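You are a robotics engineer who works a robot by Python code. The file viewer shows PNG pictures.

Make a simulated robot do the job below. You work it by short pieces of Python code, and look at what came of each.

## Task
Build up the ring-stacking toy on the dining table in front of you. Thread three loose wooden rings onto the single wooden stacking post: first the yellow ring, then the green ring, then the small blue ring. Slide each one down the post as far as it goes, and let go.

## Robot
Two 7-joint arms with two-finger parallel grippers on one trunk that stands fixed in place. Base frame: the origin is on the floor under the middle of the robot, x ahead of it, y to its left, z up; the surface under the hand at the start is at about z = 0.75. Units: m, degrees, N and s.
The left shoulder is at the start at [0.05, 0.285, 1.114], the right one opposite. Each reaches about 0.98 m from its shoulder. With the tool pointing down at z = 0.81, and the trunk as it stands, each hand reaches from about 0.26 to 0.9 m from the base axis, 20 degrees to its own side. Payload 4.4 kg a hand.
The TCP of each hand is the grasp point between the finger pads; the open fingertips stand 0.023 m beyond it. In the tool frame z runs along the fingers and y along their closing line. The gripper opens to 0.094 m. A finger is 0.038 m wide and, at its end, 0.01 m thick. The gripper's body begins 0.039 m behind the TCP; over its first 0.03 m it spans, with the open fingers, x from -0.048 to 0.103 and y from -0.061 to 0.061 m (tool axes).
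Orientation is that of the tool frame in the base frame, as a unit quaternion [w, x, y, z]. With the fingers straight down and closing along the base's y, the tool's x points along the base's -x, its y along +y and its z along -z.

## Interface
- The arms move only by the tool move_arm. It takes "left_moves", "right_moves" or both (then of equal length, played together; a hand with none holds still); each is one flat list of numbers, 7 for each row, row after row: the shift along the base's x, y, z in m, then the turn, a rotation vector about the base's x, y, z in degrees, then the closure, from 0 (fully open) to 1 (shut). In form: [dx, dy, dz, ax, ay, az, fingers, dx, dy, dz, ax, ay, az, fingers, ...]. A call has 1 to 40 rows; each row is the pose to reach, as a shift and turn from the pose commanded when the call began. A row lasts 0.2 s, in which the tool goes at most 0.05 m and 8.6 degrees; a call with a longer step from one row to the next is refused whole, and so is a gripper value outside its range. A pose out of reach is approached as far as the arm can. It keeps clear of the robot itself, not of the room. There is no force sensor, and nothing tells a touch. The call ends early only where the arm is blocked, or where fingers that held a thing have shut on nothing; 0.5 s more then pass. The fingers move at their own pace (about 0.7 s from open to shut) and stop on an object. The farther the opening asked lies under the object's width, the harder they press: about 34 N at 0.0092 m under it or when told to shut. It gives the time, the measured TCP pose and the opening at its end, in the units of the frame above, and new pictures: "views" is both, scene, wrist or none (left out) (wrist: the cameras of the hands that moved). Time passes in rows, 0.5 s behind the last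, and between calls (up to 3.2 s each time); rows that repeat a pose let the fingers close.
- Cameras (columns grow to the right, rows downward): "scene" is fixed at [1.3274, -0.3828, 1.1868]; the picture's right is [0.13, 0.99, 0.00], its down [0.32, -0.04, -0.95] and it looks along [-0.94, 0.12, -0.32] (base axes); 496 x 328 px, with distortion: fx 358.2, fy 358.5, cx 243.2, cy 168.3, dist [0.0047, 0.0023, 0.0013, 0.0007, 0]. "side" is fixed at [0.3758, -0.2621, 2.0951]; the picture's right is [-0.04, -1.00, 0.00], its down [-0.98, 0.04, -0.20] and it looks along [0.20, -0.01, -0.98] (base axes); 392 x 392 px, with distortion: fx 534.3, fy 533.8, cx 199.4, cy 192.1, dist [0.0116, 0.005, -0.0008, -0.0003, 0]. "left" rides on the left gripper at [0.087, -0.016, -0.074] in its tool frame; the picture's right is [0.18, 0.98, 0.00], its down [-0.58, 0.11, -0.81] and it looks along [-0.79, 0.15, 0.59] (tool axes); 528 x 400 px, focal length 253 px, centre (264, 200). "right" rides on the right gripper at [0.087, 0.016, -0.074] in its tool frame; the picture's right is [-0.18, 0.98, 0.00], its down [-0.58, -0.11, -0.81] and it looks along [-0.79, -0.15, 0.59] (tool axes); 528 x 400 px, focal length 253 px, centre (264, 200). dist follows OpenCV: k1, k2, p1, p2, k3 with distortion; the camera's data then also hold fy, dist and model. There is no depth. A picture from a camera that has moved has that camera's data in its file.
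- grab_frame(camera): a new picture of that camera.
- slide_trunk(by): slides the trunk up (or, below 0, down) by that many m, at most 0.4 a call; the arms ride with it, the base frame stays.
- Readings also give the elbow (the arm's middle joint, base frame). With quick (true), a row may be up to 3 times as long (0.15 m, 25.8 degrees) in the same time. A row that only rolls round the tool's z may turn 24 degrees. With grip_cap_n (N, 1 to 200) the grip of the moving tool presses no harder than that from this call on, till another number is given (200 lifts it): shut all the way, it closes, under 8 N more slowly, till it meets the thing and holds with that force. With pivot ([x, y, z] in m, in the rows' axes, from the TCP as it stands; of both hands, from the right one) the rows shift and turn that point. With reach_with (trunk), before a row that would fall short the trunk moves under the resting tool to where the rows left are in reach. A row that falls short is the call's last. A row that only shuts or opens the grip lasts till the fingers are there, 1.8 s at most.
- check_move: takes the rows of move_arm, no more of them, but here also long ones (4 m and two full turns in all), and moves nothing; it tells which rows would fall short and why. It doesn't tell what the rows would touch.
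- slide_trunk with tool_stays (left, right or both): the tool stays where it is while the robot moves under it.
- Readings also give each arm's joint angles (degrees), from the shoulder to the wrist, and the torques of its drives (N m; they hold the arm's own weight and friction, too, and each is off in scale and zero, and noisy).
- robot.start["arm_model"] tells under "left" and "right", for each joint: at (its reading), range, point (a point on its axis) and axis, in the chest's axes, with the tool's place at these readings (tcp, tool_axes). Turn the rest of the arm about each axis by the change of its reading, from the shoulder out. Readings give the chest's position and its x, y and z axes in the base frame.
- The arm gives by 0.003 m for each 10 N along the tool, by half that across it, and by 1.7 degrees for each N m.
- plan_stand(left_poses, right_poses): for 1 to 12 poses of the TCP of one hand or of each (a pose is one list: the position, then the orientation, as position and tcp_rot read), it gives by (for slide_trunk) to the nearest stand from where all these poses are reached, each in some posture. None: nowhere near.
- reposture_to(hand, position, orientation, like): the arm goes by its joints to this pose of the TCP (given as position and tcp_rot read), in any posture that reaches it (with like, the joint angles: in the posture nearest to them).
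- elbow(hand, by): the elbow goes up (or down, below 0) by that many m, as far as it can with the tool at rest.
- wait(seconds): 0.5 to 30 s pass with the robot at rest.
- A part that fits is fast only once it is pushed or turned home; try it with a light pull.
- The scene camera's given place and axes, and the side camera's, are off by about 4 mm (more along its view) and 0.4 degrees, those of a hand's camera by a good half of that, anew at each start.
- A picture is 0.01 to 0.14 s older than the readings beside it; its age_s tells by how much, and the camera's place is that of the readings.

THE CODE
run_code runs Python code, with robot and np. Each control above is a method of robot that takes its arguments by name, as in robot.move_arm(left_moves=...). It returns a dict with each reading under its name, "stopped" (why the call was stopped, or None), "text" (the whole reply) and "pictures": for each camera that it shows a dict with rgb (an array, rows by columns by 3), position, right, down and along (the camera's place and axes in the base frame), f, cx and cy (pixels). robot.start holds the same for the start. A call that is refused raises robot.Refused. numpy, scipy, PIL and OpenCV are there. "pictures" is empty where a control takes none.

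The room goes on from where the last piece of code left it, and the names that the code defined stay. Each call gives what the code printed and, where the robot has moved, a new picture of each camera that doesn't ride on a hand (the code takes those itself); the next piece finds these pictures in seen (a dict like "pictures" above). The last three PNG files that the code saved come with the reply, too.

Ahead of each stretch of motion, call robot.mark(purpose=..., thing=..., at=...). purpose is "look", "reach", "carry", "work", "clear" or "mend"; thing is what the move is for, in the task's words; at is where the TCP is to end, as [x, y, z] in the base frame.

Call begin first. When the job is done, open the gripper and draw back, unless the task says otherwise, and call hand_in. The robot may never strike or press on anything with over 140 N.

Request:
begin()

```text
The code runs in /workdir/runs/start0.
time: 0.0
left_position: [0.5848, -0.0749, 1.1585]
left_tcp_rot: [0.0, 0.0, 1.0, 0.0]
left_gripper_width: 0.094
left_joint angles: [99.5, 2.5, -73.2, 74.5, -85.0, 109.0, -105.7]
left_joint torques: [25.5, 3.79, 8.97, -4.79, -0.18, -0.2, 0.42]
left_elbow: [0.465, 0.2843, 1.1895]
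right_position: [0.4058, -0.51, 1.168]
right_tcp_rot: [0.0, 0.001, 1.0, 0.0]
right_gripper_width: 0.0939
right_joint angles: [9.0, 112.3, 9.0, 115.2, 117.9, -96.3, 26.8]
right_joint torques: [8.09, 28.62, 8.09, -3.87, 0.25, -0.18, -0.13]
right_elbow: [0.0441, -0.6728, 1.2776]
trunk travel left (down, up): [-0.193, 0.37]
chest position: [0.0001, -0.0001, 1.1149]
chest axes: [[1.0, -0.0002, 0.0], [0.0002, 1.0, 0.0], [0.0, 0.0, 1.0]]
at 0 s; pictures: scene, side
```

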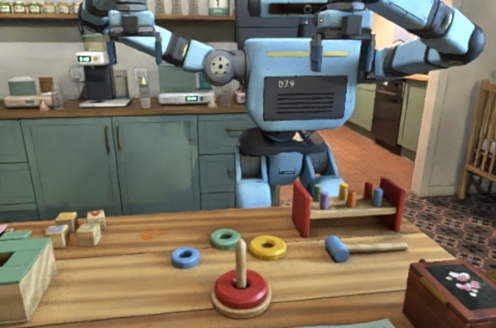

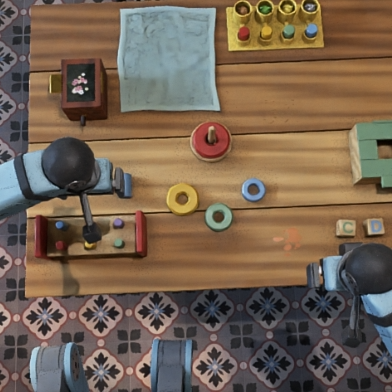

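```python
import cv2
from PIL import Image
print(robot.start.keys())
print(robot.start['arm_model'])
P={}
for c in ['scene','side','left','right']:
    r=robot.grab_frame(camera=c)
    p=r['pictures'][c]; P[c]=p
    print(c,{k:(v if k!='rgb' else v.shape) for k,v in p.items()})
def crop(p,box,s,name):
    im=Image.fromarray(p['rgb']).crop(box)
    im=im.resize((im.width*s,im.height*s),Image.BICUBIC); im.save(name)
crop(P['scene'],(150,210,310,328),6,'a.png')
crop(P['side'],(150,105,290,245),7,'b.png')
Image.fromarray(np.hstack([P['left']['rgb'],P['right']['rgb']])).save('c.png')
```

```text
dict_keys(['stopped', 'text', 'time', 'left_position', 'left_tcp_rot', 'left_gripper_width', 'left_joint angles', 'left_joint torques', 'left_elbow', 'right_position', 'right_tcp_rot', 'right_gripper_width', 'right_joint angles', 'right_joint torques', 'right_elbow', 'trunk travel left (down, up)', 'chest position', 'chest axes', 'pictures', 'arm_model'])
{'left': {'at': [99.54, 2.46, -73.22, 74.51, -85.03, 108.99, -105.7], 'range': [[-66.0, 170.0], [-23.0, 147.0], [-147.0, 147.0], [2.0, 144.0], [-164.0, 164.0], [-115.0, 115.0], [-172.0, 172.0]], 'point': [[0.05, 0.2094, 0.0], [0.05, 0.285, 0.0], [0.1741, 0.2904, 0.0209], [0.4637, 0.2839, 0.0754], [0.5155, 0.1733, 0.1186], [0.5851, -0.0743, 0.2071], [0.5851, -0.0743, 0.1521]], 'axis': [[0.0, -1.0, 0.0], [-0.1658, 0.0, 0.9862], [-0.9853, -0.0429, -0.1656], [0.171, -0.2884, -0.9421], [-0.2561, 0.9103, -0.3251], [0.9626, 0.2708, -0.0002], [0.0002, -0.0002, 1.0]], 'slides': [False, False, False, False, False, False, False], 'tcp': [0.5851, -0.0743, 0.0451], 'tool_axes': [[-1.0, -0.0003, 0.0002], [-0.0003, 1.0, 0.0002], [-0.0002, 0.0002, -1.0]]}, 'right': {'at': [9.03, 112.31, 8.96, 115.19, 117.93, -96.29, 26.81], 'range': [[-66.0, 170.0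], [-23.0, 147.0], [-147.0, 147.0], [2.0, 144.0], [-164.0, 164.0], [-115.0, 115.0], [-172.0, 172.0]], 'point': [[0.05, -0.2094, 0.0], [0.05, -0.285, 0.0], [0.0425, -0.4016, 0.0472], [0.044, -0.6724, 0.1634], [0.1647, -0.6314, 0.1867], [0.4061, -0.5097, 0.2165], [0.4061, -0.5097, 0.1615]], 'axis': [[0.0, -1.0, 0.0], [-0.9876, 0.0, -0.1569], [-0.0596, -0.9251, 0.3749], [-0.2972, 0.375, 0.8781], [0.8877, 0.4473, 0.1094], [0.4499, -0.8931, 0.0003], [0.0001, -0.0003, -1.0]], 'slides': [False, False, False, False, False, False, False], 'tcp': [0.4062, -0.5098, 0.0545], 'tool_axes': [[-1.0, 0.0013, -0.0001], [0.0013, 1.0, -0.0003], [0.0001, -0.0003, -1.0]]}}
scene {'position': array([ 1.3274, -0.3828,  1.1868]), 'right': array([0.1274, 0.9919, 0.    ]), 'down': array([ 0.3166, -0.0407, -0.9477]), 'along': array([-0.94  ,  0.1207, -0.3192]), 'f': 358.2, 'cx': 243.2, 'cy': 168.3, 'fy': 358.5, 'dist': array([0.0047, 0.0023, 0.0013, 0.0007, 0.    ]), 'model': 'radial', 'age_s': 0.092, 'rgb': (328, 496, 3)}
side {'position': array([ 0.3758, -0.2621,  2.0951]), 'right': array([-0.044, -0.999,  0.   ]), 'down': array([-0.9788,  0.0431, -0.2002]), 'along': array([ 0.2   , -0.0088, -0.9797]), 'f': 534.3, 'cx': 199.4, 'cy': 192.1, 'fy': 533.8, 'dist': array([ 0.0116,  0.005 , -0.0008, -0.0003,  0.    ]), 'model': 'radial', 'age_s': 0.092, 'rgb': (392, 392, 3)}
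left {'position': array([ 0.4982, -0.0906,  1.2334]), 'right': array([-1.846e-01,  9.828e-01, -5.000e-04]), 'down': array([0.5814, 0.1096, 0.8062]), 'along': array([ 0.7924,  0.1485, -0.5917]), 'f': 252.6, 'cx': 264.0, 'cy': 200.0, 'age_s': 0.07, 'rgb': (400, 528, 3)}
right {'position': array([ 0.319 , -0.4921,  1.2429]), 'right': array([ 0.184 ,  0.9829, -0.0015]), 'down': array([ 0.5819, -0.1077,  0.8062]), 'along': array([ 0.7922, -0.1492, -0.5917]), 'f': 252.6, 'cx': 264.0, 'cy': 200.0, 'age_s': 0.097, 'rgb': (400, 528, 3)}
at 0 s; pictures: a.png, b.png, c.png
```

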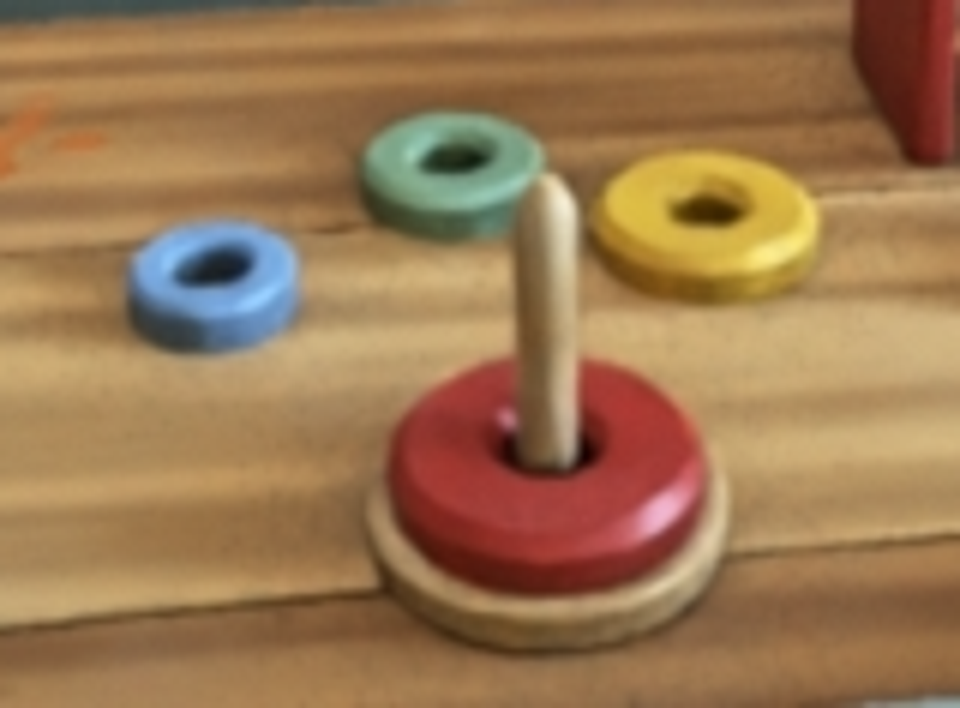

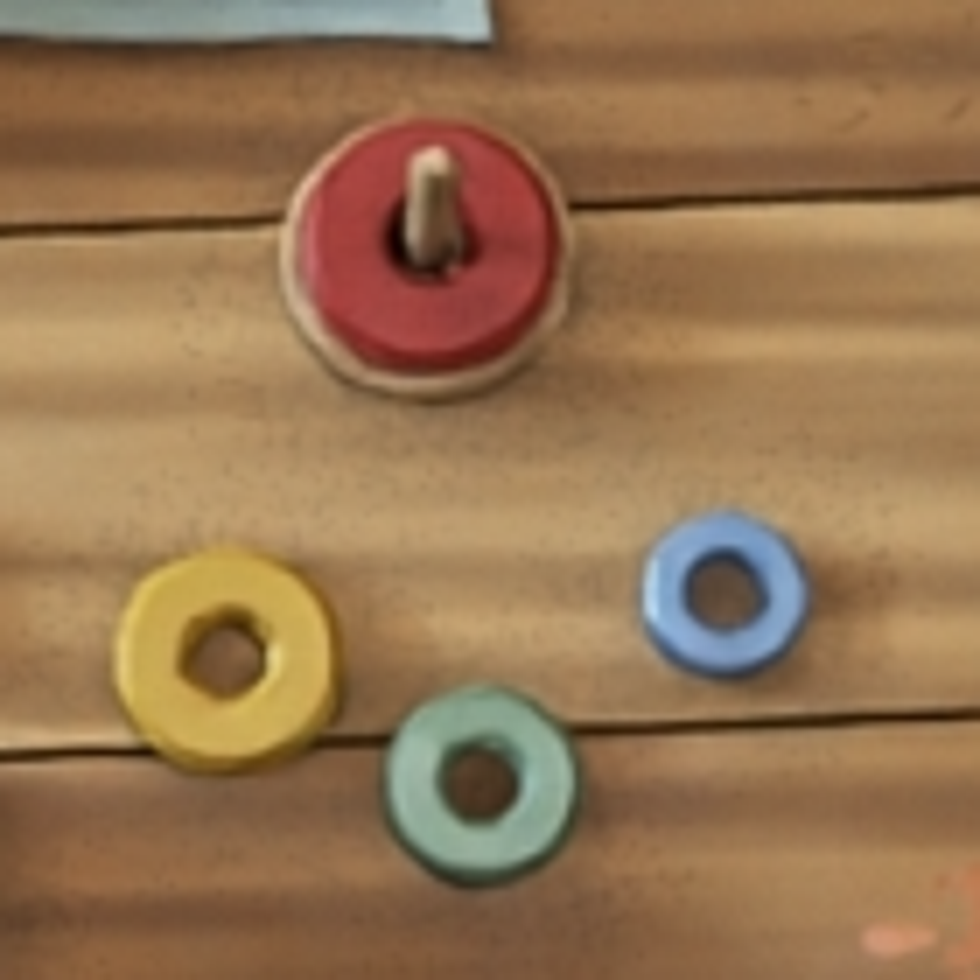

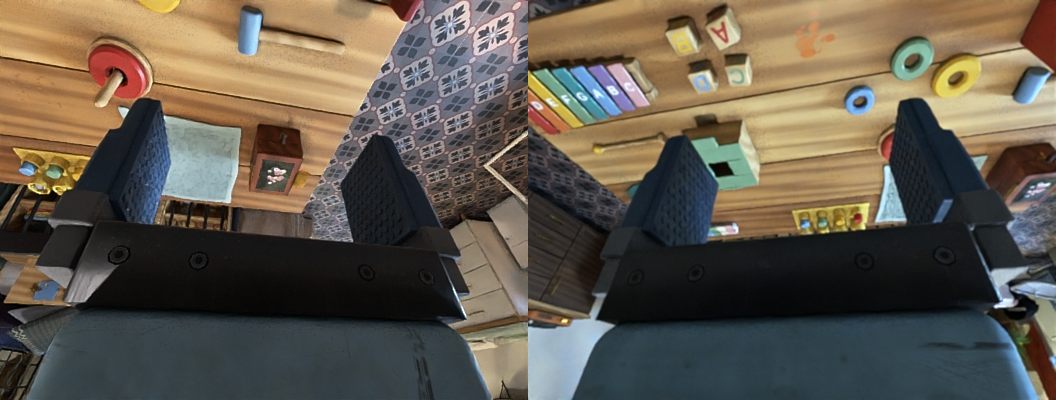

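```python
from scipy.spatial.transform import Rotation as Rot
from scipy.optimize import least_squares
def K(p): return np.array([[p['f'],0,p['cx']],[0,p.get('fy',p['f']),p['cy']],[0,0,1]])
def Rc(p): return np.array([p['right'],p['down'],p['along']])
def proj(p,X):
    X=np.atleast_2d(X); Y=(X-p['position'])@Rc(p).T
    d=np.array(p.get('dist',np.zeros(5)),float)
    u,_=cv2.projectPoints(Y.astype(float),np.zeros(3),np.zeros(3),K(p),d)
    return u[:,0]
def ray(p,u):
    d=np.array(p.get('dist',np.zeros(5)),float)
    n=cv2.undistortPoints(np.array([[u]],float),K(p),d)[0,0]
    v=np.array([n[0],n[1],1])@Rc(p); return v/np.linalg.norm(v)
def onz(p,u,z):
    v=ray(p,u); return p['position']+v*(z-p['position'][2])/v[2]
def tri(obs):
    A=np.zeros((3,3));b=np.zeros(3)
    for p,u in obs:
        v=ray(p,u);M=np.eye(3)-np.outer(v,v);A+=M;b+=M@p['position']
    X=np.linalg.solve(A,b); return X,[ (proj(p,X)[0]-u).round(1) for p,u in obs]
np.set_printoptions(precision=4,suppress=True)
sc=lambda x,y:(150+x/6-.5,210+y/6-.5); sd=lambda x,y:(150+x/7-.5,105+y/7-.5)
for n,a,b in [('yel',sc(708,203),sd(226,652)),('grn',sc(453,154),sd(481,778)),('blu',sc(214,262),sd(725,588)),('red',sc(548,440),sd(432,238)),('tip',sc(548,175),sd(432,155))]:
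    print(n,tri([(P['scene'],a),(P['side'],b)]))
crop(P['left'],(70,0,200,130),7,'a.png')
crop(P['right'],(300,20,470,170),6,'b.png')
im1=Image.fromarray(P['scene']['rgb']).crop((60,0,400,100)).resize((1360,400),Image.BICUBIC)
im2=Image.fromarray(P['side']['rgb']).crop((0,120,170,270)).resize((680,600),Image.BICUBIC)
im3=Image.fromarray(P['side']['rgb']).crop((222,220,392,370)).resize((680,600),Image.BICUBIC)
Image.fromarray(np.vstack([np.array(im1),np.hstack([np.array(im2),np.array(im3)])])).save('c.png')
```

```text
yel (array([ 0.6328, -0.2338,  0.7713]), [array([ 2.2, -0.1]), array([1.9, 0.3])])
grn (array([ 0.5834, -0.3243,  0.7707]), [array([2.5, 0. ]), array([2.3, 0.1])])
blu (array([ 0.6496, -0.4155,  0.7705]), [array([2.5, 0.1]), array([ 2.1, -0.1])])
red (array([ 0.7819, -0.3137,  0.7829]), [array([ 1.9, -0. ]), array([1.3, 0.1])])
tip (array([ 0.7832, -0.3127,  0.8737]), [array([ 2.5, -0. ]), array([1.8, 0.1])])
at 0 s; pictures: a.png, b.png, c.png
```

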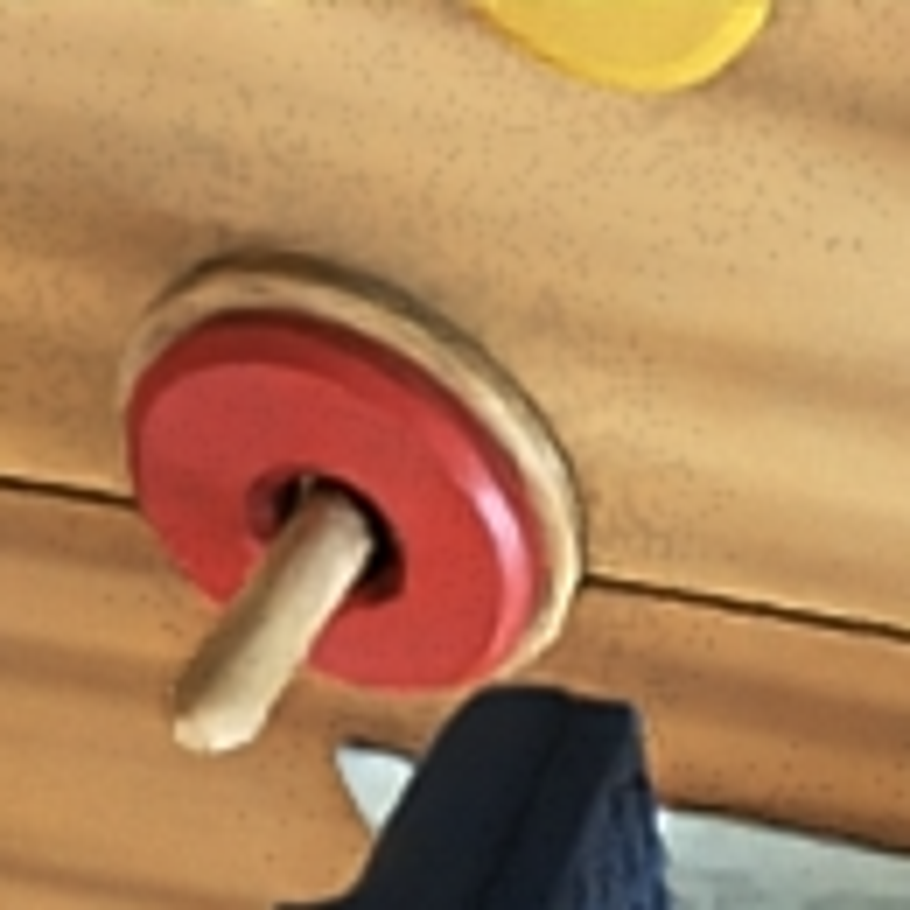

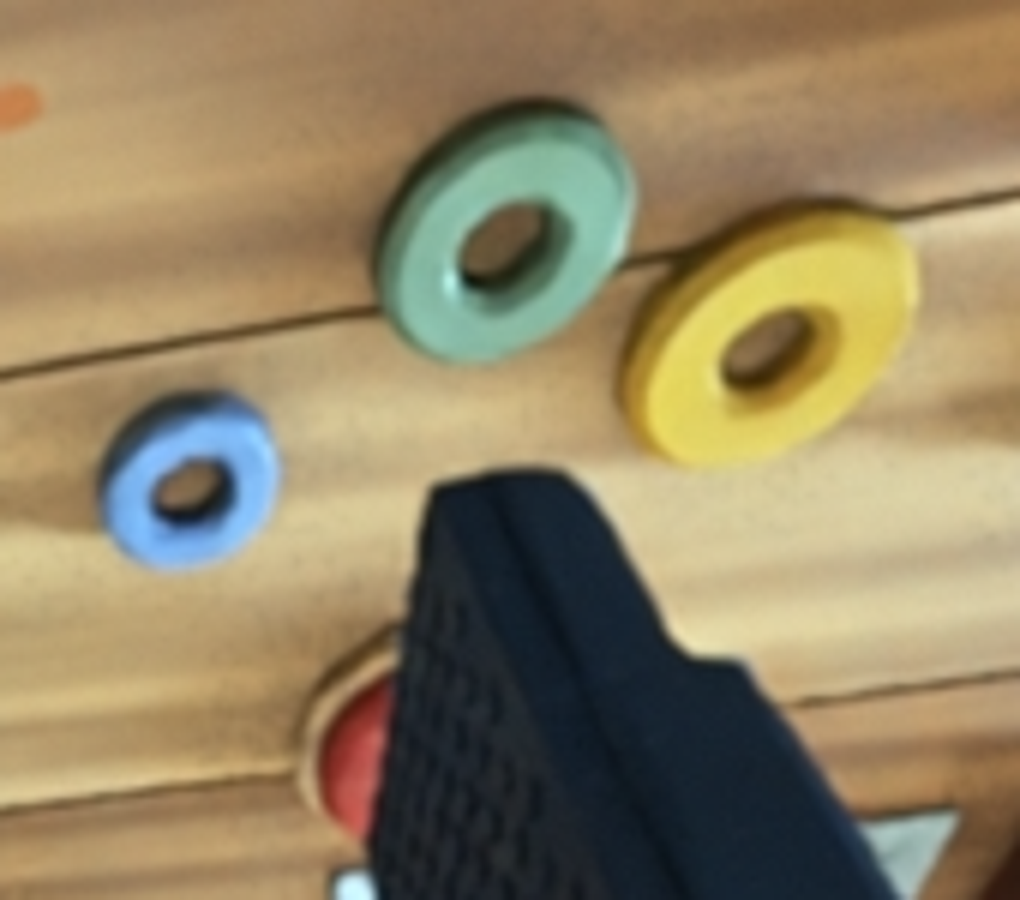

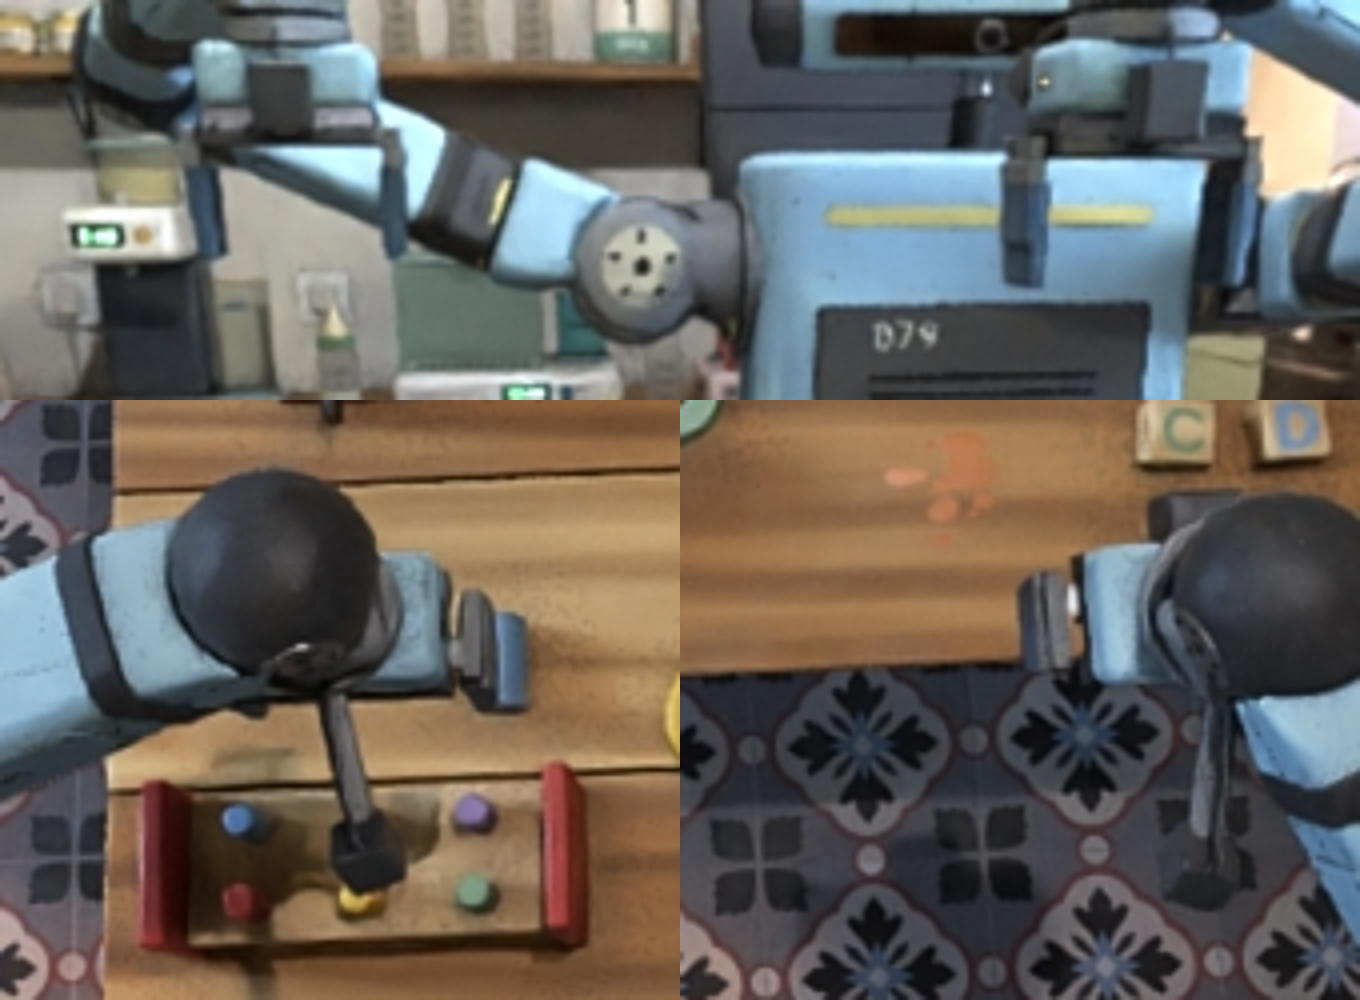

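```python
def q2R(q): return Rot.from_quat([q[1],q[2],q[3],q[0]])
st=robot.start
def tool(st,h='right'): return np.array(st[h+'_position']),q2R(st[h+'_tcp_rot']).as_matrix()
t0,R0=tool(st)
def intool(p,t,R):
    q=dict(p); q['position']=(p['position']-t)@R
    for k in['right','down','along']: q[k]=p[k]@R
    return q
ct=intool(P['right'],t0,R0)
print({k:ct[k] for k in['position','right','down','along']})
def show(p,box,s,name,polys=(),gamma=1):
    a=(255*(p['rgb']/255.)**gamma).astype(np.uint8)
    im=Image.fromarray(a).crop(box); im=np.array(im.resize((im.width*s,im.height*s),Image.BICUBIC))
    for X,col in polys:
        u=(proj(p,X)+.5-np.array(box[:2]))*s
        cv2.polylines(im,[(u*16).round().astype(np.int32)],False,col,1,cv2.LINE_AA,4)
    Image.fromarray(im).save(name)
def avg(c,n=6):
    ps=[robot.grab_frame(camera=c)['pictures'][c] for i in range(n)]
    p=dict(ps[-1]); p['rgb']=np.mean([q['rgb'] for q in ps],0).round().astype(np.uint8); return p
for c in P: P[c]=avg(c)
ct=intool(P['right'],t0,R0)
pads=[(np.array([[.019,y,-.023],[.019,y,.023],[-.019,y,.023],[-.019,y,-.023],[.019,y,-.023]]),(255,0,0)) for y in(-.047,.047)]
show(ct,(40,70,528,340),3,'a.png',pads,.55)
show(ct,(90,120,210,260),7,'b.png',pads,.55)
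show(ct,(350,85,470,235),7,'c.png',pads,.55)
```

```text
{'position': array([ 0.0868,  0.0177, -0.0749]), 'right': array([-0.182 ,  0.9833,  0.0015]), 'down': array([-0.5821, -0.1065, -0.8062]), 'along': array([-0.7925, -0.1476,  0.5917])}
at 0 s; pictures: a.png, b.png, c.png
```

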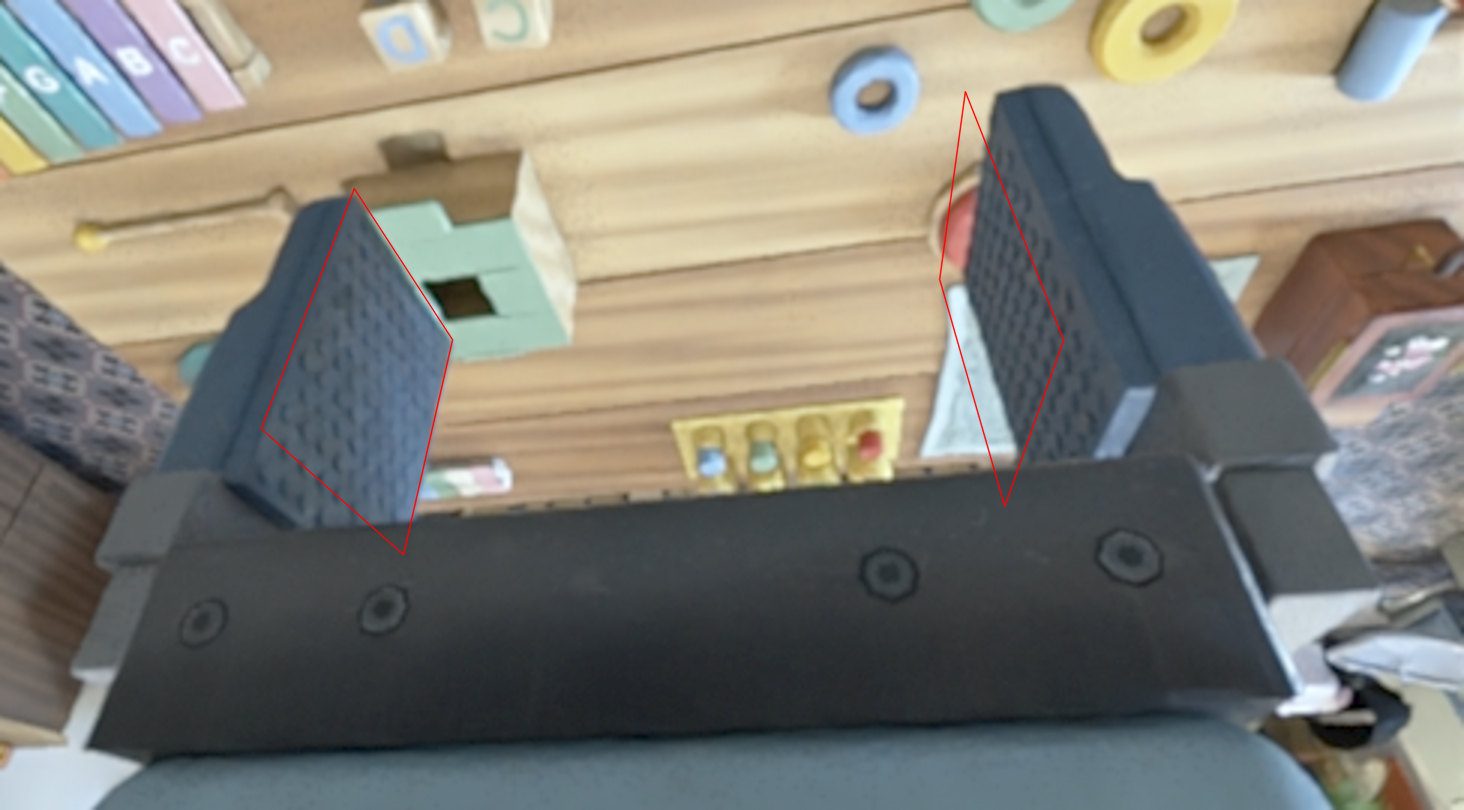

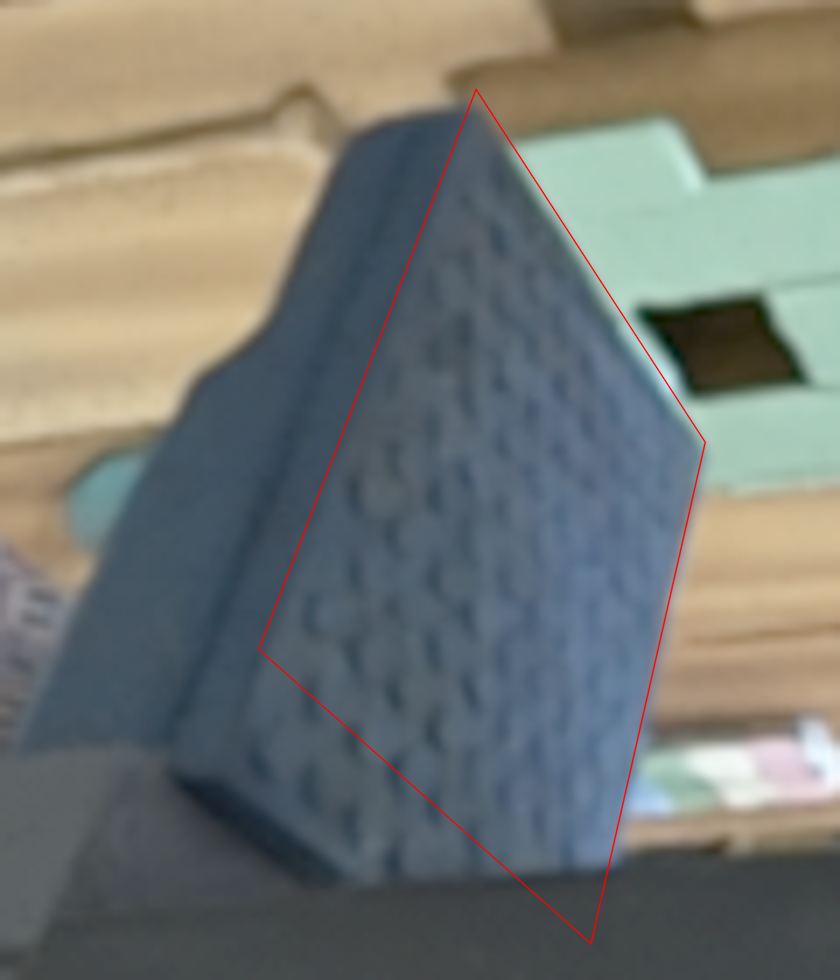

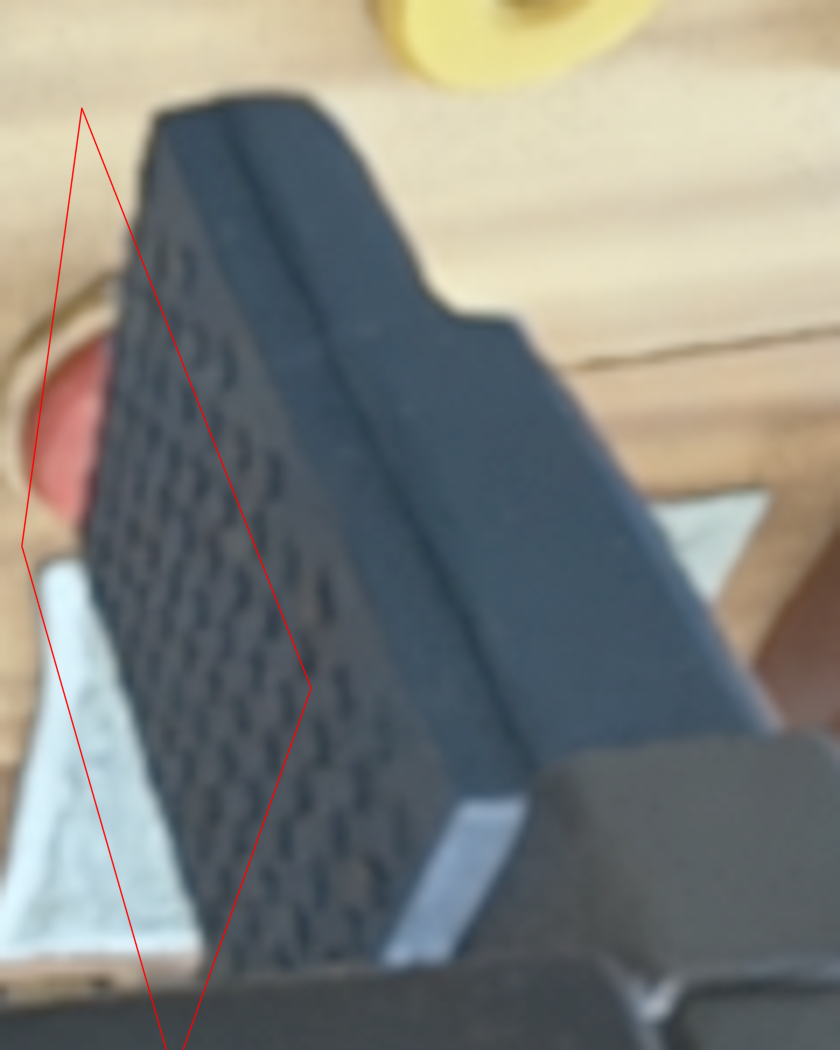

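```python
r=robot.grab_frame(camera='right'); print(r['text']); print(r.keys())
b=lambda x,y:(90+x/7-.5,120+y/7-.5); c=lambda x,y:(350+x/7-.5,85+y/7-.5); a=lambda x,y:(40+x/3-.5,70+y/3-.5)
U=np.array([b(470,106),b(703,447),b(228,765),c(153,117),c(84,548),c(463,802)])
def adj(p,dp,dr):
    q=dict(p); q['position']=p['position']+dp; M=Rot.from_rotvec(dr).as_matrix()
    for k in['right','down','along']: q[k]=M@p[k]
    return q
def res(x):
    q=adj(ct,x[:3],x[3:6]); zb,g,w,zt=x[6:]
    X=np.array([[w,-g,zt],[-w,-g,zt],[w,-g,zb],[w,g,zt],[-w,g,zt],[w,g,zb]])
    return np.r_[(proj(q,X)-U).ravel()/.5,x[:3]/.002,x[3:6]/np.radians(.25),(g-.047)/.0005,(w-.019)/.0003,(zt-.023)/.0004]
s=least_squares(res,np.r_[np.zeros(6),-.028,.047,.019,.023],x_scale=.001)
print(s.x,s.fun.round(1)); print(np.sqrt(np.diag(np.linalg.inv(s.jac.T@s.jac))))
cq=adj(ct,s.x[:3],s.x[3:6]); print(cq['position'])
for n,u in [('rail front',a(700,494)),('rail front2',a(1000,468)),('body',a(700,735))]:
    v=ray(cq,u); print(n,[ (cq['position']+v*(x-cq['position'][0])/v[0]).round(4) for x in(.015,.02,.025,.03)])
for n,u in [('railR',a(1190,457)),('railL',a(172,545)),('railR2',a(1292,695)),('railL2',a(90,748))]:
    v=ray(cq,u); print(n,[ (cq['position']+v*(x-cq['position'][0])/v[0]).round(4) for x in(.015,.02,.025,.03)])
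```

```text
taken
dict_keys(['stopped', 'text', 'taken', 'pictures'])
[-0.0011 -0.0027  0.0029 -0.0021 -0.0022 -0.0011 -0.0277  0.0482  0.0184
  0.0229] [ 1.6 -0.2 -0.   1.3 -0.7 -0.   1.2 -1.  -1.1  0.  -0.7  0.1 -0.6 -1.4
  1.5 -0.5 -0.5 -0.2  2.3 -1.9 -0.3]
[0.0007 0.0004 0.0009 0.0021 0.0034 0.0025 0.0006 0.0004 0.0002 0.0004]
[ 0.0857  0.015  -0.072 ]
rail front [array([ 0.015 ,  0.0049, -0.0333]), array([ 0.02  ,  0.0056, -0.036 ]), array([ 0.025 ,  0.0063, -0.0388]), array([ 0.03  ,  0.007 , -0.0415])]
rail front2 [array([ 0.015 ,  0.0353, -0.0334]), array([ 0.02  ,  0.0339, -0.0361]), array([ 0.025 ,  0.0324, -0.0388]), array([ 0.03  ,  0.031 , -0.0415])]
body [array([ 0.015 ,  0.0044, -0.0571]), array([ 0.02  ,  0.0051, -0.0581]), array([ 0.025 ,  0.0059, -0.0592]), array([ 0.03  ,  0.0066, -0.0602])]
railR [array([ 0.015 ,  0.0527, -0.034 ]), array([ 0.02  ,  0.05  , -0.0367]), array([ 0.025 ,  0.0473, -0.0394]), array([ 0.03  ,  0.0447, -0.0421])]
railL [array([ 0.015 , -0.058 , -0.0338]), array([ 0.02  , -0.0529, -0.0365]), array([ 0.025 , -0.0477, -0.0392]), array([ 0.03  , -0.0425, -0.0419])]
railR2 [array([ 0.015 ,  0.052 , -0.0559]), array([ 0.02  ,  0.0493, -0.0571]), array([ 0.025 ,  0.0467, -0.0582]), array([ 0.03  ,  0.0441, -0.0593])]
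railL2 [array([ 0.015 , -0.0577, -0.0559]), array([ 0.02  , -0.0525, -0.057 ]), array([ 0.025 , -0.0474, -0.0581]), array([ 0.03  , -0.0422, -0.0593])]
at 0 s; pictures: none, as the robot has not moved
```

```python
from scipy.spatial import ConvexHull
from scipy.ndimage import map_coordinates, gaussian_filter1d
TH=np.linspace(0,2*np.pi,73)
def circ(c,r,z): return np.c_[c[0]+r*np.cos(TH),c[1]+r*np.sin(TH),np.full(len(TH),z)]
def ringpts(c,R,z0,H,ch=.004):
    return np.vstack([circ(c,R-ch,z0),circ(c,R,z0+ch),circ(c,R,z0+H-ch),circ(c,R-ch,z0+H)])
def hulld(u,E):
    h=ConvexHull(u); return (E@h.equations[:,:2].T+h.equations[:,2]).max(1)
def edges(p,u,w=4,n=48,wl=.35):
    h=ConvexHull(u); v=u[np.r_[h.vertices,h.vertices[0]]]
    s=np.r_[0,np.cumsum(np.linalg.norm(np.diff(v,axis=0),axis=1))]
    f=lambda t:np.c_[np.interp(t%s[-1],s,v[:,0]),np.interp(t%s[-1],s,v[:,1])]
    t=np.linspace(0,s[-1],n,endpoint=False); q=f(t); T=f(t+1)-f(t-1); N=np.c_[T[:,1],-T[:,0]]; N/=np.linalg.norm(N,axis=1)[:,None]
    lab=cv2.cvtColor(p['rgb'].astype(np.float32)/255,cv2.COLOR_RGB2Lab)*np.array([wl,1,1])
    o=np.arange(-w,w+.01,.1); E=[]
    for a_,n_ in zip(q,N):
        xy=a_+o[:,None]*n_
        if xy.min()<1 or xy[:,0].max()>lab.shape[1]-2 or xy[:,1].max()>lab.shape[0]-2: continue
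        g=np.array([gaussian_filter1d(map_coordinates(lab[...,k],[xy[:,1],xy[:,0]],order=1),6,order=1,mode='nearest') for k in range(3)])
        E.append(xy[np.linalg.norm(g,axis=0).argmax()])
    return np.array(E)
def toworld(c,t,R,rgb):
    q=dict(c); q['position']=t+R@c['position']; q['rgb']=rgb
    for k in['right','down','along']: q[k]=R@c[k]
    return q
W0=toworld(cq,t0,R0,P['right']['rgb'])
init={'yel':((.6328,-.2338),.041),'grn':((.5834,-.3243),.035),'blu':((.6496,-.4155),.030)}
ED={}
cams={'scene':P['scene'],'side':P['side'],'w0':W0}
for cn,p in cams.items():
    for n,(c0,R) in init.items():
        x=np.r_[c0,R]
        for w in(5,3,2):
            E=edges(p,proj(p,ringpts(x[:2],x[2],.75,.02)),w)
            s=least_squares(lambda x:hulld(proj(p,ringpts(x[:2],x[2],.75,.02)),E),x,loss='soft_l1',f_scale=.4,x_scale=.001);x=s.x
        ED[cn,n]=E; print(cn,n,x,s.fun.std().round(2))
def res(x):
    o=[]
    for i,(cn,p) in enumerate(cams.items()):
        d=x[12+6*i:18+6*i]; q=adj(p,d[:3],d[3:]); sp,sr=(.0015,.2) if cn=='w0' else (.004,.4)
        o+= [d[:3]/sp,d[3:]/np.radians(sr)]
        for j,n in enumerate(init): o.append(hulld(proj(q,ringpts(x[3*j:3*j+2],x[3*j+2],x[9],x[10],x[11])),ED[cn,n])/.7)
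    return np.concatenate(o)
x=np.r_[np.concatenate([np.r_[c0,R] for c0,R in init.values()]),.75,.02,.004,np.zeros(18)]
s=least_squares(res,x,loss='soft_l1',x_scale=.001); print(s.x[:12],s.x[12:].reshape(3,6)); print(np.sqrt(np.diag(np.linalg.inv(s.jac.T@s.jac)))[:12])
def ori(head,tilt):
    h=np.radians(head);t=np.radians(tilt); f=np.array([np.cos(h),np.sin(h),0]);u=np.array([0,0,1.])
    z=f*np.sin(t)-u*np.cos(t); x=f*np.cos(t)+u*np.sin(t); return np.c_[x,np.cross(z,x),z]
COR=np.array([-.019,0,.023])
def row(t,R,g,tb=t0,Rb=R0): return list(t-tb)+list(np.degrees(Rot.from_matrix(R@Rb.T).as_rotvec()))+[g]
for h1,h2 in[(100,90),(100,80),(100,65)]:
    Ra,Rb_=ori(h1,50),ori(h2,50)
    rows=[row(np.array([.633,-.234,.82])-Ra@COR,Ra,0),row(np.array([.633,-.234,.752])-Ra@COR,Ra,0),row(np.array([.782,-.313,.89])-Rb_@COR,Rb_,0),row(np.array([.782,-.313,.785])-Rb_@COR,Rb_,0),row(np.array([.583,-.324,.752])-Rb_@COR,Rb_,0),row(np.array([.65,-.415,.752])-Rb_@COR,Rb_,0)]
    print(h1,h2,robot.check_move(right_moves=[float(v) for r_ in rows for v in r_])['text'])
for n,u in[('sorter',(350,125)),('sorter',(354,184)),('blkC',(336,228))]: print(n,onz(P['side'],u,.75),onz(P['side'],u,.83))
```

```text
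scene yel [ 0.6304 -0.2387  0.0416] 0.38
scene grn [ 0.5801 -0.3302  0.0366] 0.47
scene blu [ 0.6476 -0.4213  0.0311] 0.31
side yel [ 0.6336 -0.2277  0.0397] 0.48
side grn [ 0.5851 -0.3186  0.0337] 0.31
side blu [ 0.6489 -0.4109  0.0299] 0.18
w0 yel [ 0.6287 -0.2301  0.0387] 0.57
w0 grn [ 0.5771 -0.321   0.0358] 0.31
w0 blu [ 0.644 -0.412  0.03 ] 0.22
[ 0.6317 -0.2275  0.0396  0.5803 -0.3188  0.0354  0.6467 -0.4108  0.03
  0.745   0.0246  0.0057] [[-0.0035  0.0019 -0.0016  0.0007 -0.0029 -0.0125]
 [-0.0012 -0.0004  0.0043  0.0004  0.002   0.0008]
 [ 0.0006 -0.0002 -0.0002  0.0025 -0.0009 -0.0005]]
[0.0026 0.0029 0.0003 0.0024 0.0026 0.0003 0.0026 0.0025 0.0003 0.004
 0.0019 0.0012]
100 90 right hand would fall short: row 1, 2, 3, 4, 5, 6 (row 1: joint 1, 5 at its end (1 is at the shoulder); short by 0.065 m and 12.0 degrees; another posture of the arm reaches the last pose; with reach_with the robot looks for a place from which the rows are in reach)
100 80 right hand would fall short: row 1, 2, 3, 4, 5, 6 (row 1: joint 1, 5 at its end (1 is at the shoulder); short by 0.065 m and 12.0 degrees; another posture of the arm reaches the last pose; with reach_with the robot looks for a place from which the rows are in reach)
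100 65 right hand would fall short: row 1, 2, 3, 4, 5, 6 (row 1: joint 1, 5 at its end (1 is at the shoulder); short by 0.065 m and 12.0 degrees; another posture of the arm reaches the last pose; with reach_with the robot looks for a place from which the rows are in reach)
sorter [ 0.8132 -0.6785  0.75  ] [ 0.7872 -0.6537  0.83  ]
sorter [ 0.6541 -0.6729  0.75  ] [ 0.6375 -0.6485  0.83  ]
blkC [ 0.5423 -0.6158  0.75  ] [ 0.5324 -0.5948  0.83  ]
at 0 s; pictures: scene, side
```

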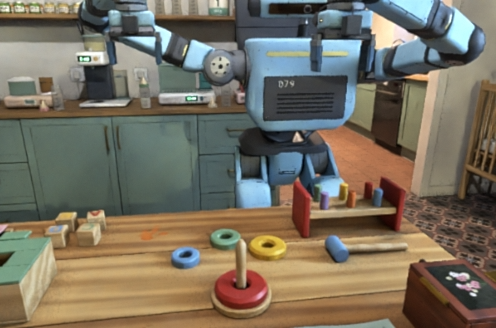

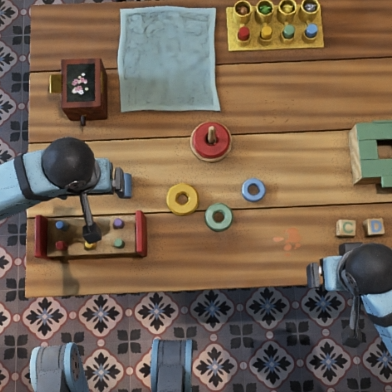

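```python
AM=robot.start['arm_model']; CH=np.array([0,0,1.1149])
def fk(q,h='right'):
    m=AM[h]; R=np.eye(3); t=np.zeros(3); pts=[]
    for i in range(7):
        p=np.array(m['point'][i]); a_=np.array(m['axis'][i]); a_=a_/np.linalg.norm(a_)
        pts.append(R@p+t+CH)
        Ri=Rot.from_rotvec(a_*np.radians(q[i]-m['at'][i])).as_matrix()
        t=R@(p-Ri@p)+t; R=R@Ri
    return R@np.array(m['tcp'])+t+CH, R@np.array(m['tool_axes']).T, np.array(pts)
def ik(t,R,q0,h='right',ez=None,lim=True):
    rg=np.array(AM[h]['range'])
    def f(q):
        a_,B,p=fk(q,h); o=[(a_-t)*1000,Rot.from_matrix(B@R.T).as_rotvec()*300,(q-q0)*.003]
        if ez is not None:o.append([(p[3,2]-ez)*100])
        return np.concatenate(o)
    s=least_squares(f,np.clip(q0,rg[:,0]+.1,rg[:,1]-.1),bounds=(rg[:,0],rg[:,1]),max_nfev=60)
    return s.x,np.abs(s.fun[:6]).max()
q0=np.array(AM['right']['at'])
for head in[100,70,40,0,-40,-80]:
  for nm,pt in[('yel',[.632,-.228,.752]),('post',[.782,-.308,.80])]:
    Ra=ori(head,50); t=np.array(pt)-Ra@COR
    for ez in[1.15,1.0,.88]:
        for seed in([30,60,10,80,120,-50,-60],[30,60,10,80,-60,50,100]):
            q,e=ik(t,Ra,np.array(seed,float),ez=ez)
            if e<1: print(head,nm,q.round(0),fk(q)[2][3].round(2))
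```

```text
100 yel [  92.   40. -128.   81.  164.  -48.   74.] [ 0.38 -0.54  1.12]
100 yel [  98.   35. -139.   81.   -2.   47. -115.] [ 0.4  -0.52  1.15]
100 yel [ 68.  45. -88.  81. 129. -59.  95.] [ 0.34 -0.57  1.  ]
100 yel [ 68.  45. -88.  81. -51.  59. -85.] [ 0.34 -0.57  1.  ]
100 yel [ 44.  38. -48.  81. 103. -77. 104.] [ 0.3  -0.53  0.88]
100 yel [ 44.  38. -48.  81. -77.  77. -76.] [ 0.3  -0.53  0.88]
100 post [  85.   27. -119.   37.  164.  -79.   71.] [ 0.43 -0.46  1.07]
100 post [  92.   22. -147.   37.   11.   78. -118.] [ 0.45 -0.43  1.11]
100 post [ 72.  28. -74.  37. 125. -86.  82.] [ 0.41 -0.47  1.  ]
100 post [ 71.  28. -74.  37. -55.  86. -98.] [ 0.41 -0.47  1.  ]
100 post [  58.   10.    6.   37.   49. -110.   81.] [ 0.41 -0.36  0.91]
100 post [  58.   10.    6.   37. -130.  110.  -99.] [ 0.41 -0.36  0.91]
70 yel [  94.   45. -130.   94.  164.  -18.   93.] [ 0.36 -0.57  1.13]
70 yel [  99.   42. -137.   94.    3.   17. -103.] [ 0.37 -0.56  1.15]
70 yel [ 65.  52. -87.  94. 111. -33. 130.] [ 0.3 -0.6  1. ]
70 yel [ 65.  52. -87.  94. -69.  33. -50.] [ 0.3 -0.6  1. ]
70 yel [ 38.  45. -48.  94.  89. -53. 135.] [ 0.25 -0.57  0.88]
70 yel [ 38.  45. -48.  94. -91.  53. -45.] [ 0.25 -0.57  0.88]
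70 post [  90.   38. -120.   61.  164.  -44.   92.] [ 0.39 -0.53  1.11]
70 post [  98.   33. -140.   61.    8.   43. -100.] [ 0.41 -0.5   1.15]
70 post [ 69.  41. -77.  61. 123. -54. 111.] [ 0.36 -0.54  1.  ]
70 post [ 69.  41. -77.  61. -57.  54. -69.] [ 0.36 -0.54  1.  ]
70 post [ 49.  28. -28.  61.  84. -76. 116.] [ 0.34 -0.47  0.88]
70 post [ 49.  28. -28.  61. -96.  76. -64.] [ 0.34 -0.47  0.88]
40 yel [  99.   43. -137.  104.   -2.  -15.  -79.] [ 0.37 -0.56  1.15]
40 yel [  93.   47. -128.  104. -164.   16.   78.] [ 0.35 -0.58  1.12]
40 yel [  65.   53.  -90.  104.   46.  -27. -150.] [ 0.29 -0.61  1.  ]
40 yel [  65.   53.  -90.  104. -134.   27.   30.] [ 0.29 -0.61  1.  ]
40 yel [  37.   47.  -54.  104.   51.  -42. -172.] [ 0.24 -0.58  0.89]
40 yel [  36.   47.  -52.  104. -129.   43.    7.] [ 0.24 -0.58  0.88]
40 post [  98.   40. -132.   77.  -24.   10.  -55.] [ 0.38 -0.54  1.15]
40 post [ 67.  46. -79.  77. -90.  32. -18.] [ 0.33 -0.57  1.  ]
40 post [  45.   36.  -38.   77. -111.   52.  -24.] [ 0.31 -0.52  0.88]
0 yel [  98.   35. -136.  109.   18.  -55.  -63.] [ 0.4  -0.51  1.15]
0 yel [  98.   35. -136.  109. -162.   55.  117.] [ 0.4  -0.51  1.15]
0 yel [ 68.  46. -97. 109.  15. -62. -93.] [ 0.33 -0.57  1.  ]
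0 yel [  42.   42.  -63.  109.   11.  -67. -115.] [ 0.27 -0.55  0.88]
0 post [  98.   37. -129.   85.   34.  -35.  -87.] [ 0.39 -0.52  1.15]
0 post [  98.   37. -129.   85. -146.   35.   93.] [ 0.39 -0.52  1.15]
0 post [  68.   43.  -83.   85.   32.  -49. -118.] [ 0.35 -0.56  1.  ]
0 post [  68.   43.  -83.   85. -148.   49.   62.] [ 0.35 -0.56  1.  ]
0 post [  46.   35.  -46.   85.   24.  -58. -140.] [ 0.31 -0.51  0.88]
0 post [  46.   35.  -46.   85. -156.   58.   40.] [ 0.31 -0.51  0.88]
-40 yel [  97.   22. -134.  101.   45.  -80.  -43.] [ 0.44 -0.43  1.15]
-40 yel [  97.   22. -134.  101. -135.   80.  137.] [ 0.44 -0.43  1.15]
-40 yel [ 72.  34. -99. 101.  25. -95. -64.] [ 0.39 -0.5   1.  ]
-40 yel [  72.   34.  -99.  101. -155.   95.  116.] [ 0.39 -0.5   1.  ]
-40 yel [  49.   32.  -70.  101.    6. -101.  -84.] [ 0.33 -0.49  0.88]
-40 yel [  60.   34.  -84.  101. -164.   99.  106.] [ 0.36 -0.5   0.94]
-40 post [  97.   26. -129.   78.   49.  -66.  -65.] [ 0.43 -0.45  1.15]
-40 post [  97.   26. -129.   78. -131.   66.  115.] [ 0.43 -0.45  1.15]
-40 post [ 71.  33. -86.  78.  25. -81. -86.] [ 0.4 -0.5  1. ]
-40 post [  71.   33.  -86.   78. -155.   81.   94.] [ 0.4 -0.5  1. ]
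-40 post [  51.   25.  -50.   78.    3.  -86. -106.] [ 0.36 -0.45  0.88]
-40 post [  62.   31.  -70.   78. -164.   84.   86.] [ 0.38 -0.49  0.95]
-80 yel [  97.   13. -135.   85.   77.  -92.  -26.] [ 0.46 -0.36  1.15]
-80 yel [  97.   13. -135.   85. -103.   92.  154.] [ 0.46 -0.36  1.15]
-80 yel [  73.   24.  -98.   85.   46. -115.  -38.] [ 0.42 -0.44  1.  ]
-80 yel [  73.   24.  -98.   85. -134.  115.  142.] [ 0.42 -0.44  1.  ]
-80 post [  97.   10. -140.   57.   82.  -83.  -51.] [ 0.46 -0.34  1.15]
-80 post [  97.   10. -140.   57.  -98.   83.  129.] [ 0.46 -0.34  1.15]
-80 post [  73.   20.  -85.   57.   32. -105.  -65.] [ 0.44 -0.41  1.  ]
-80 post [  73.   20.  -85.   57. -148.  105.  115.] [ 0.44 -0.41  1.  ]
-80 post [  54.    9.  -37.   57.  -17. -108.  -88.] [ 0.39 -0.34  0.88]
-80 post [  65.   18.  -68.   57. -164.  108.  108.] [ 0.42 -0.4   0.95]
at 0 s; pictures: none, as the robot has not moved
```

```python
RG=ori(92,50)
pre=np.array([.632,-.228,.812])-RG@COR
ql,e=ik(pre,RG,np.array([68,45,-88,81,129,-59,95.]),ez=1.0); print(ql,e)
for s_ in np.linspace(0,1,11):
    t,R,p=fk(q0+(ql-q0)*s_); print(t.round(3),(t+R@[.087,.016,-.074]).round(3),p[3].round(2),p[5].round(2))
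```

```text
[ 65.7721  49.227  -78.1332  88.6306 121.06   -57.7502 109.8498] 4.924799809365925e-05
[ 0.406 -0.51   1.169] [ 0.319 -0.494  1.243] [ 0.04 -0.67  1.28] [ 0.41 -0.51  1.33]
[ 0.419 -0.533  1.134] [ 0.335 -0.51   1.209] [ 0.04 -0.69  1.23] [ 0.41 -0.56  1.29]
[ 0.437 -0.544  1.093] [ 0.359 -0.518  1.174] [ 0.04 -0.7   1.19] [ 0.43 -0.59  1.25]
[ 0.46  -0.541  1.05 ] [ 0.39  -0.516  1.138] [ 0.06 -0.7   1.14] [ 0.44 -0.61  1.2 ]
[ 0.486 -0.526  1.008] [ 0.426 -0.504  1.104] [ 0.08 -0.7   1.1 ] [ 0.47 -0.61  1.14]
[ 0.515 -0.497  0.968] [ 0.466 -0.481  1.071] [ 0.11 -0.7   1.06] [ 0.5  -0.6   1.09]
[ 0.545 -0.457  0.932] [ 0.508 -0.447  1.041] [ 0.15 -0.69  1.03] [ 0.53 -0.57  1.05]
[ 0.573 -0.407  0.902] [ 0.55  -0.403  1.015] [ 0.19 -0.67  1.01] [ 0.56 -0.53  1.01]
[ 0.597 -0.351  0.877] [ 0.588 -0.351  0.992] [ 0.23 -0.65  1.  ] [ 0.59 -0.48  0.98]
[ 0.617 -0.292  0.857] [ 0.621 -0.294  0.973] [ 0.27 -0.62  0.99] [ 0.62 -0.42  0.96]
[ 0.632 -0.233  0.841] [ 0.648 -0.234  0.956] [ 0.32 -0.59  1.  ] [ 0.64 -0.36  0.95]
at 0 s; pictures: none, as the robot has not moved
```

```python
def R2q(R):
    q=Rot.from_matrix(R).as_quat(); return [float(q[3]),float(q[0]),float(q[1]),float(q[2])]
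robot.mark(purpose='reach',thing='yellow ring',at=(np.array([.632,-.228,.752])-RG@COR).tolist())
st=robot.reposture_to(hand='right',position=pre.tolist(),orientation=R2q(RG),like=ql.tolist())
print(st['text'])
cmd_t,cmd_R=pre.copy(),RG.copy()
V={}
def snap(name):
    t,R=tool(st); p=avg('right',4); V[name]=dict(p=p,t=t,R=R,ct=cmd_t.copy(),cR=cmd_R.copy(),w=st['right_gripper_width'],scene=avg('scene',4),side=avg('side',4))
    c_=intool(p,t,R); print('cam in tool',c_['position'],c_['along'],'err',t-cmd_t,np.degrees(Rot.from_matrix(R@cmd_R.T).as_rotvec()))
    return p
p=snap('y_pre')
show(p,(0,0,528,400),2,'a.png')
```

```text
time: 3.3
left_position: [0.5847, -0.0748, 1.1586]
left_tcp_rot: [0.0, 0.0, 1.0, 0.0]
left_gripper_width: 0.094
left_joint angles: [99.6, 2.4, -73.2, 74.5, -85.0, 109.0, -105.7]
left_joint torques: [25.84, 4.12, 7.99, -4.56, -0.13, -0.37, 0.37]
left_elbow: [0.465, 0.2843, 1.1895]
right_position: [0.6318, -0.2339, 0.841]
right_tcp_rot: [-0.304, 0.629, 0.652, 0.294]
right_gripper_width: 0.0939
right_joint angles: [63.9, 49.0, -75.1, 88.7, 119.3, -59.0, 110.8]
right_joint torques: [20.75, 7.44, 9.68, 7.76, 0.66, 0.36, -0.1]
right_elbow: [0.3126, -0.5912, 0.9857]
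trunk travel left (down, up): [-0.193, 0.37]
chest position: [0.0, -0.0002, 1.1145]
chest axes: [[1.0, 0.0002, 0.0002], [-0.0002, 1.0, 0.0002], [-0.0002, -0.0002, 1.0]]
cam in tool [ 0.0873  0.0168 -0.0738] [-0.7932 -0.1486  0.5906] err [-0.0004 -0.0005 -0.0003] [ 0.0494 -0.0524  0.032 ]
at 3 s; pictures: scene, side, a.png
```

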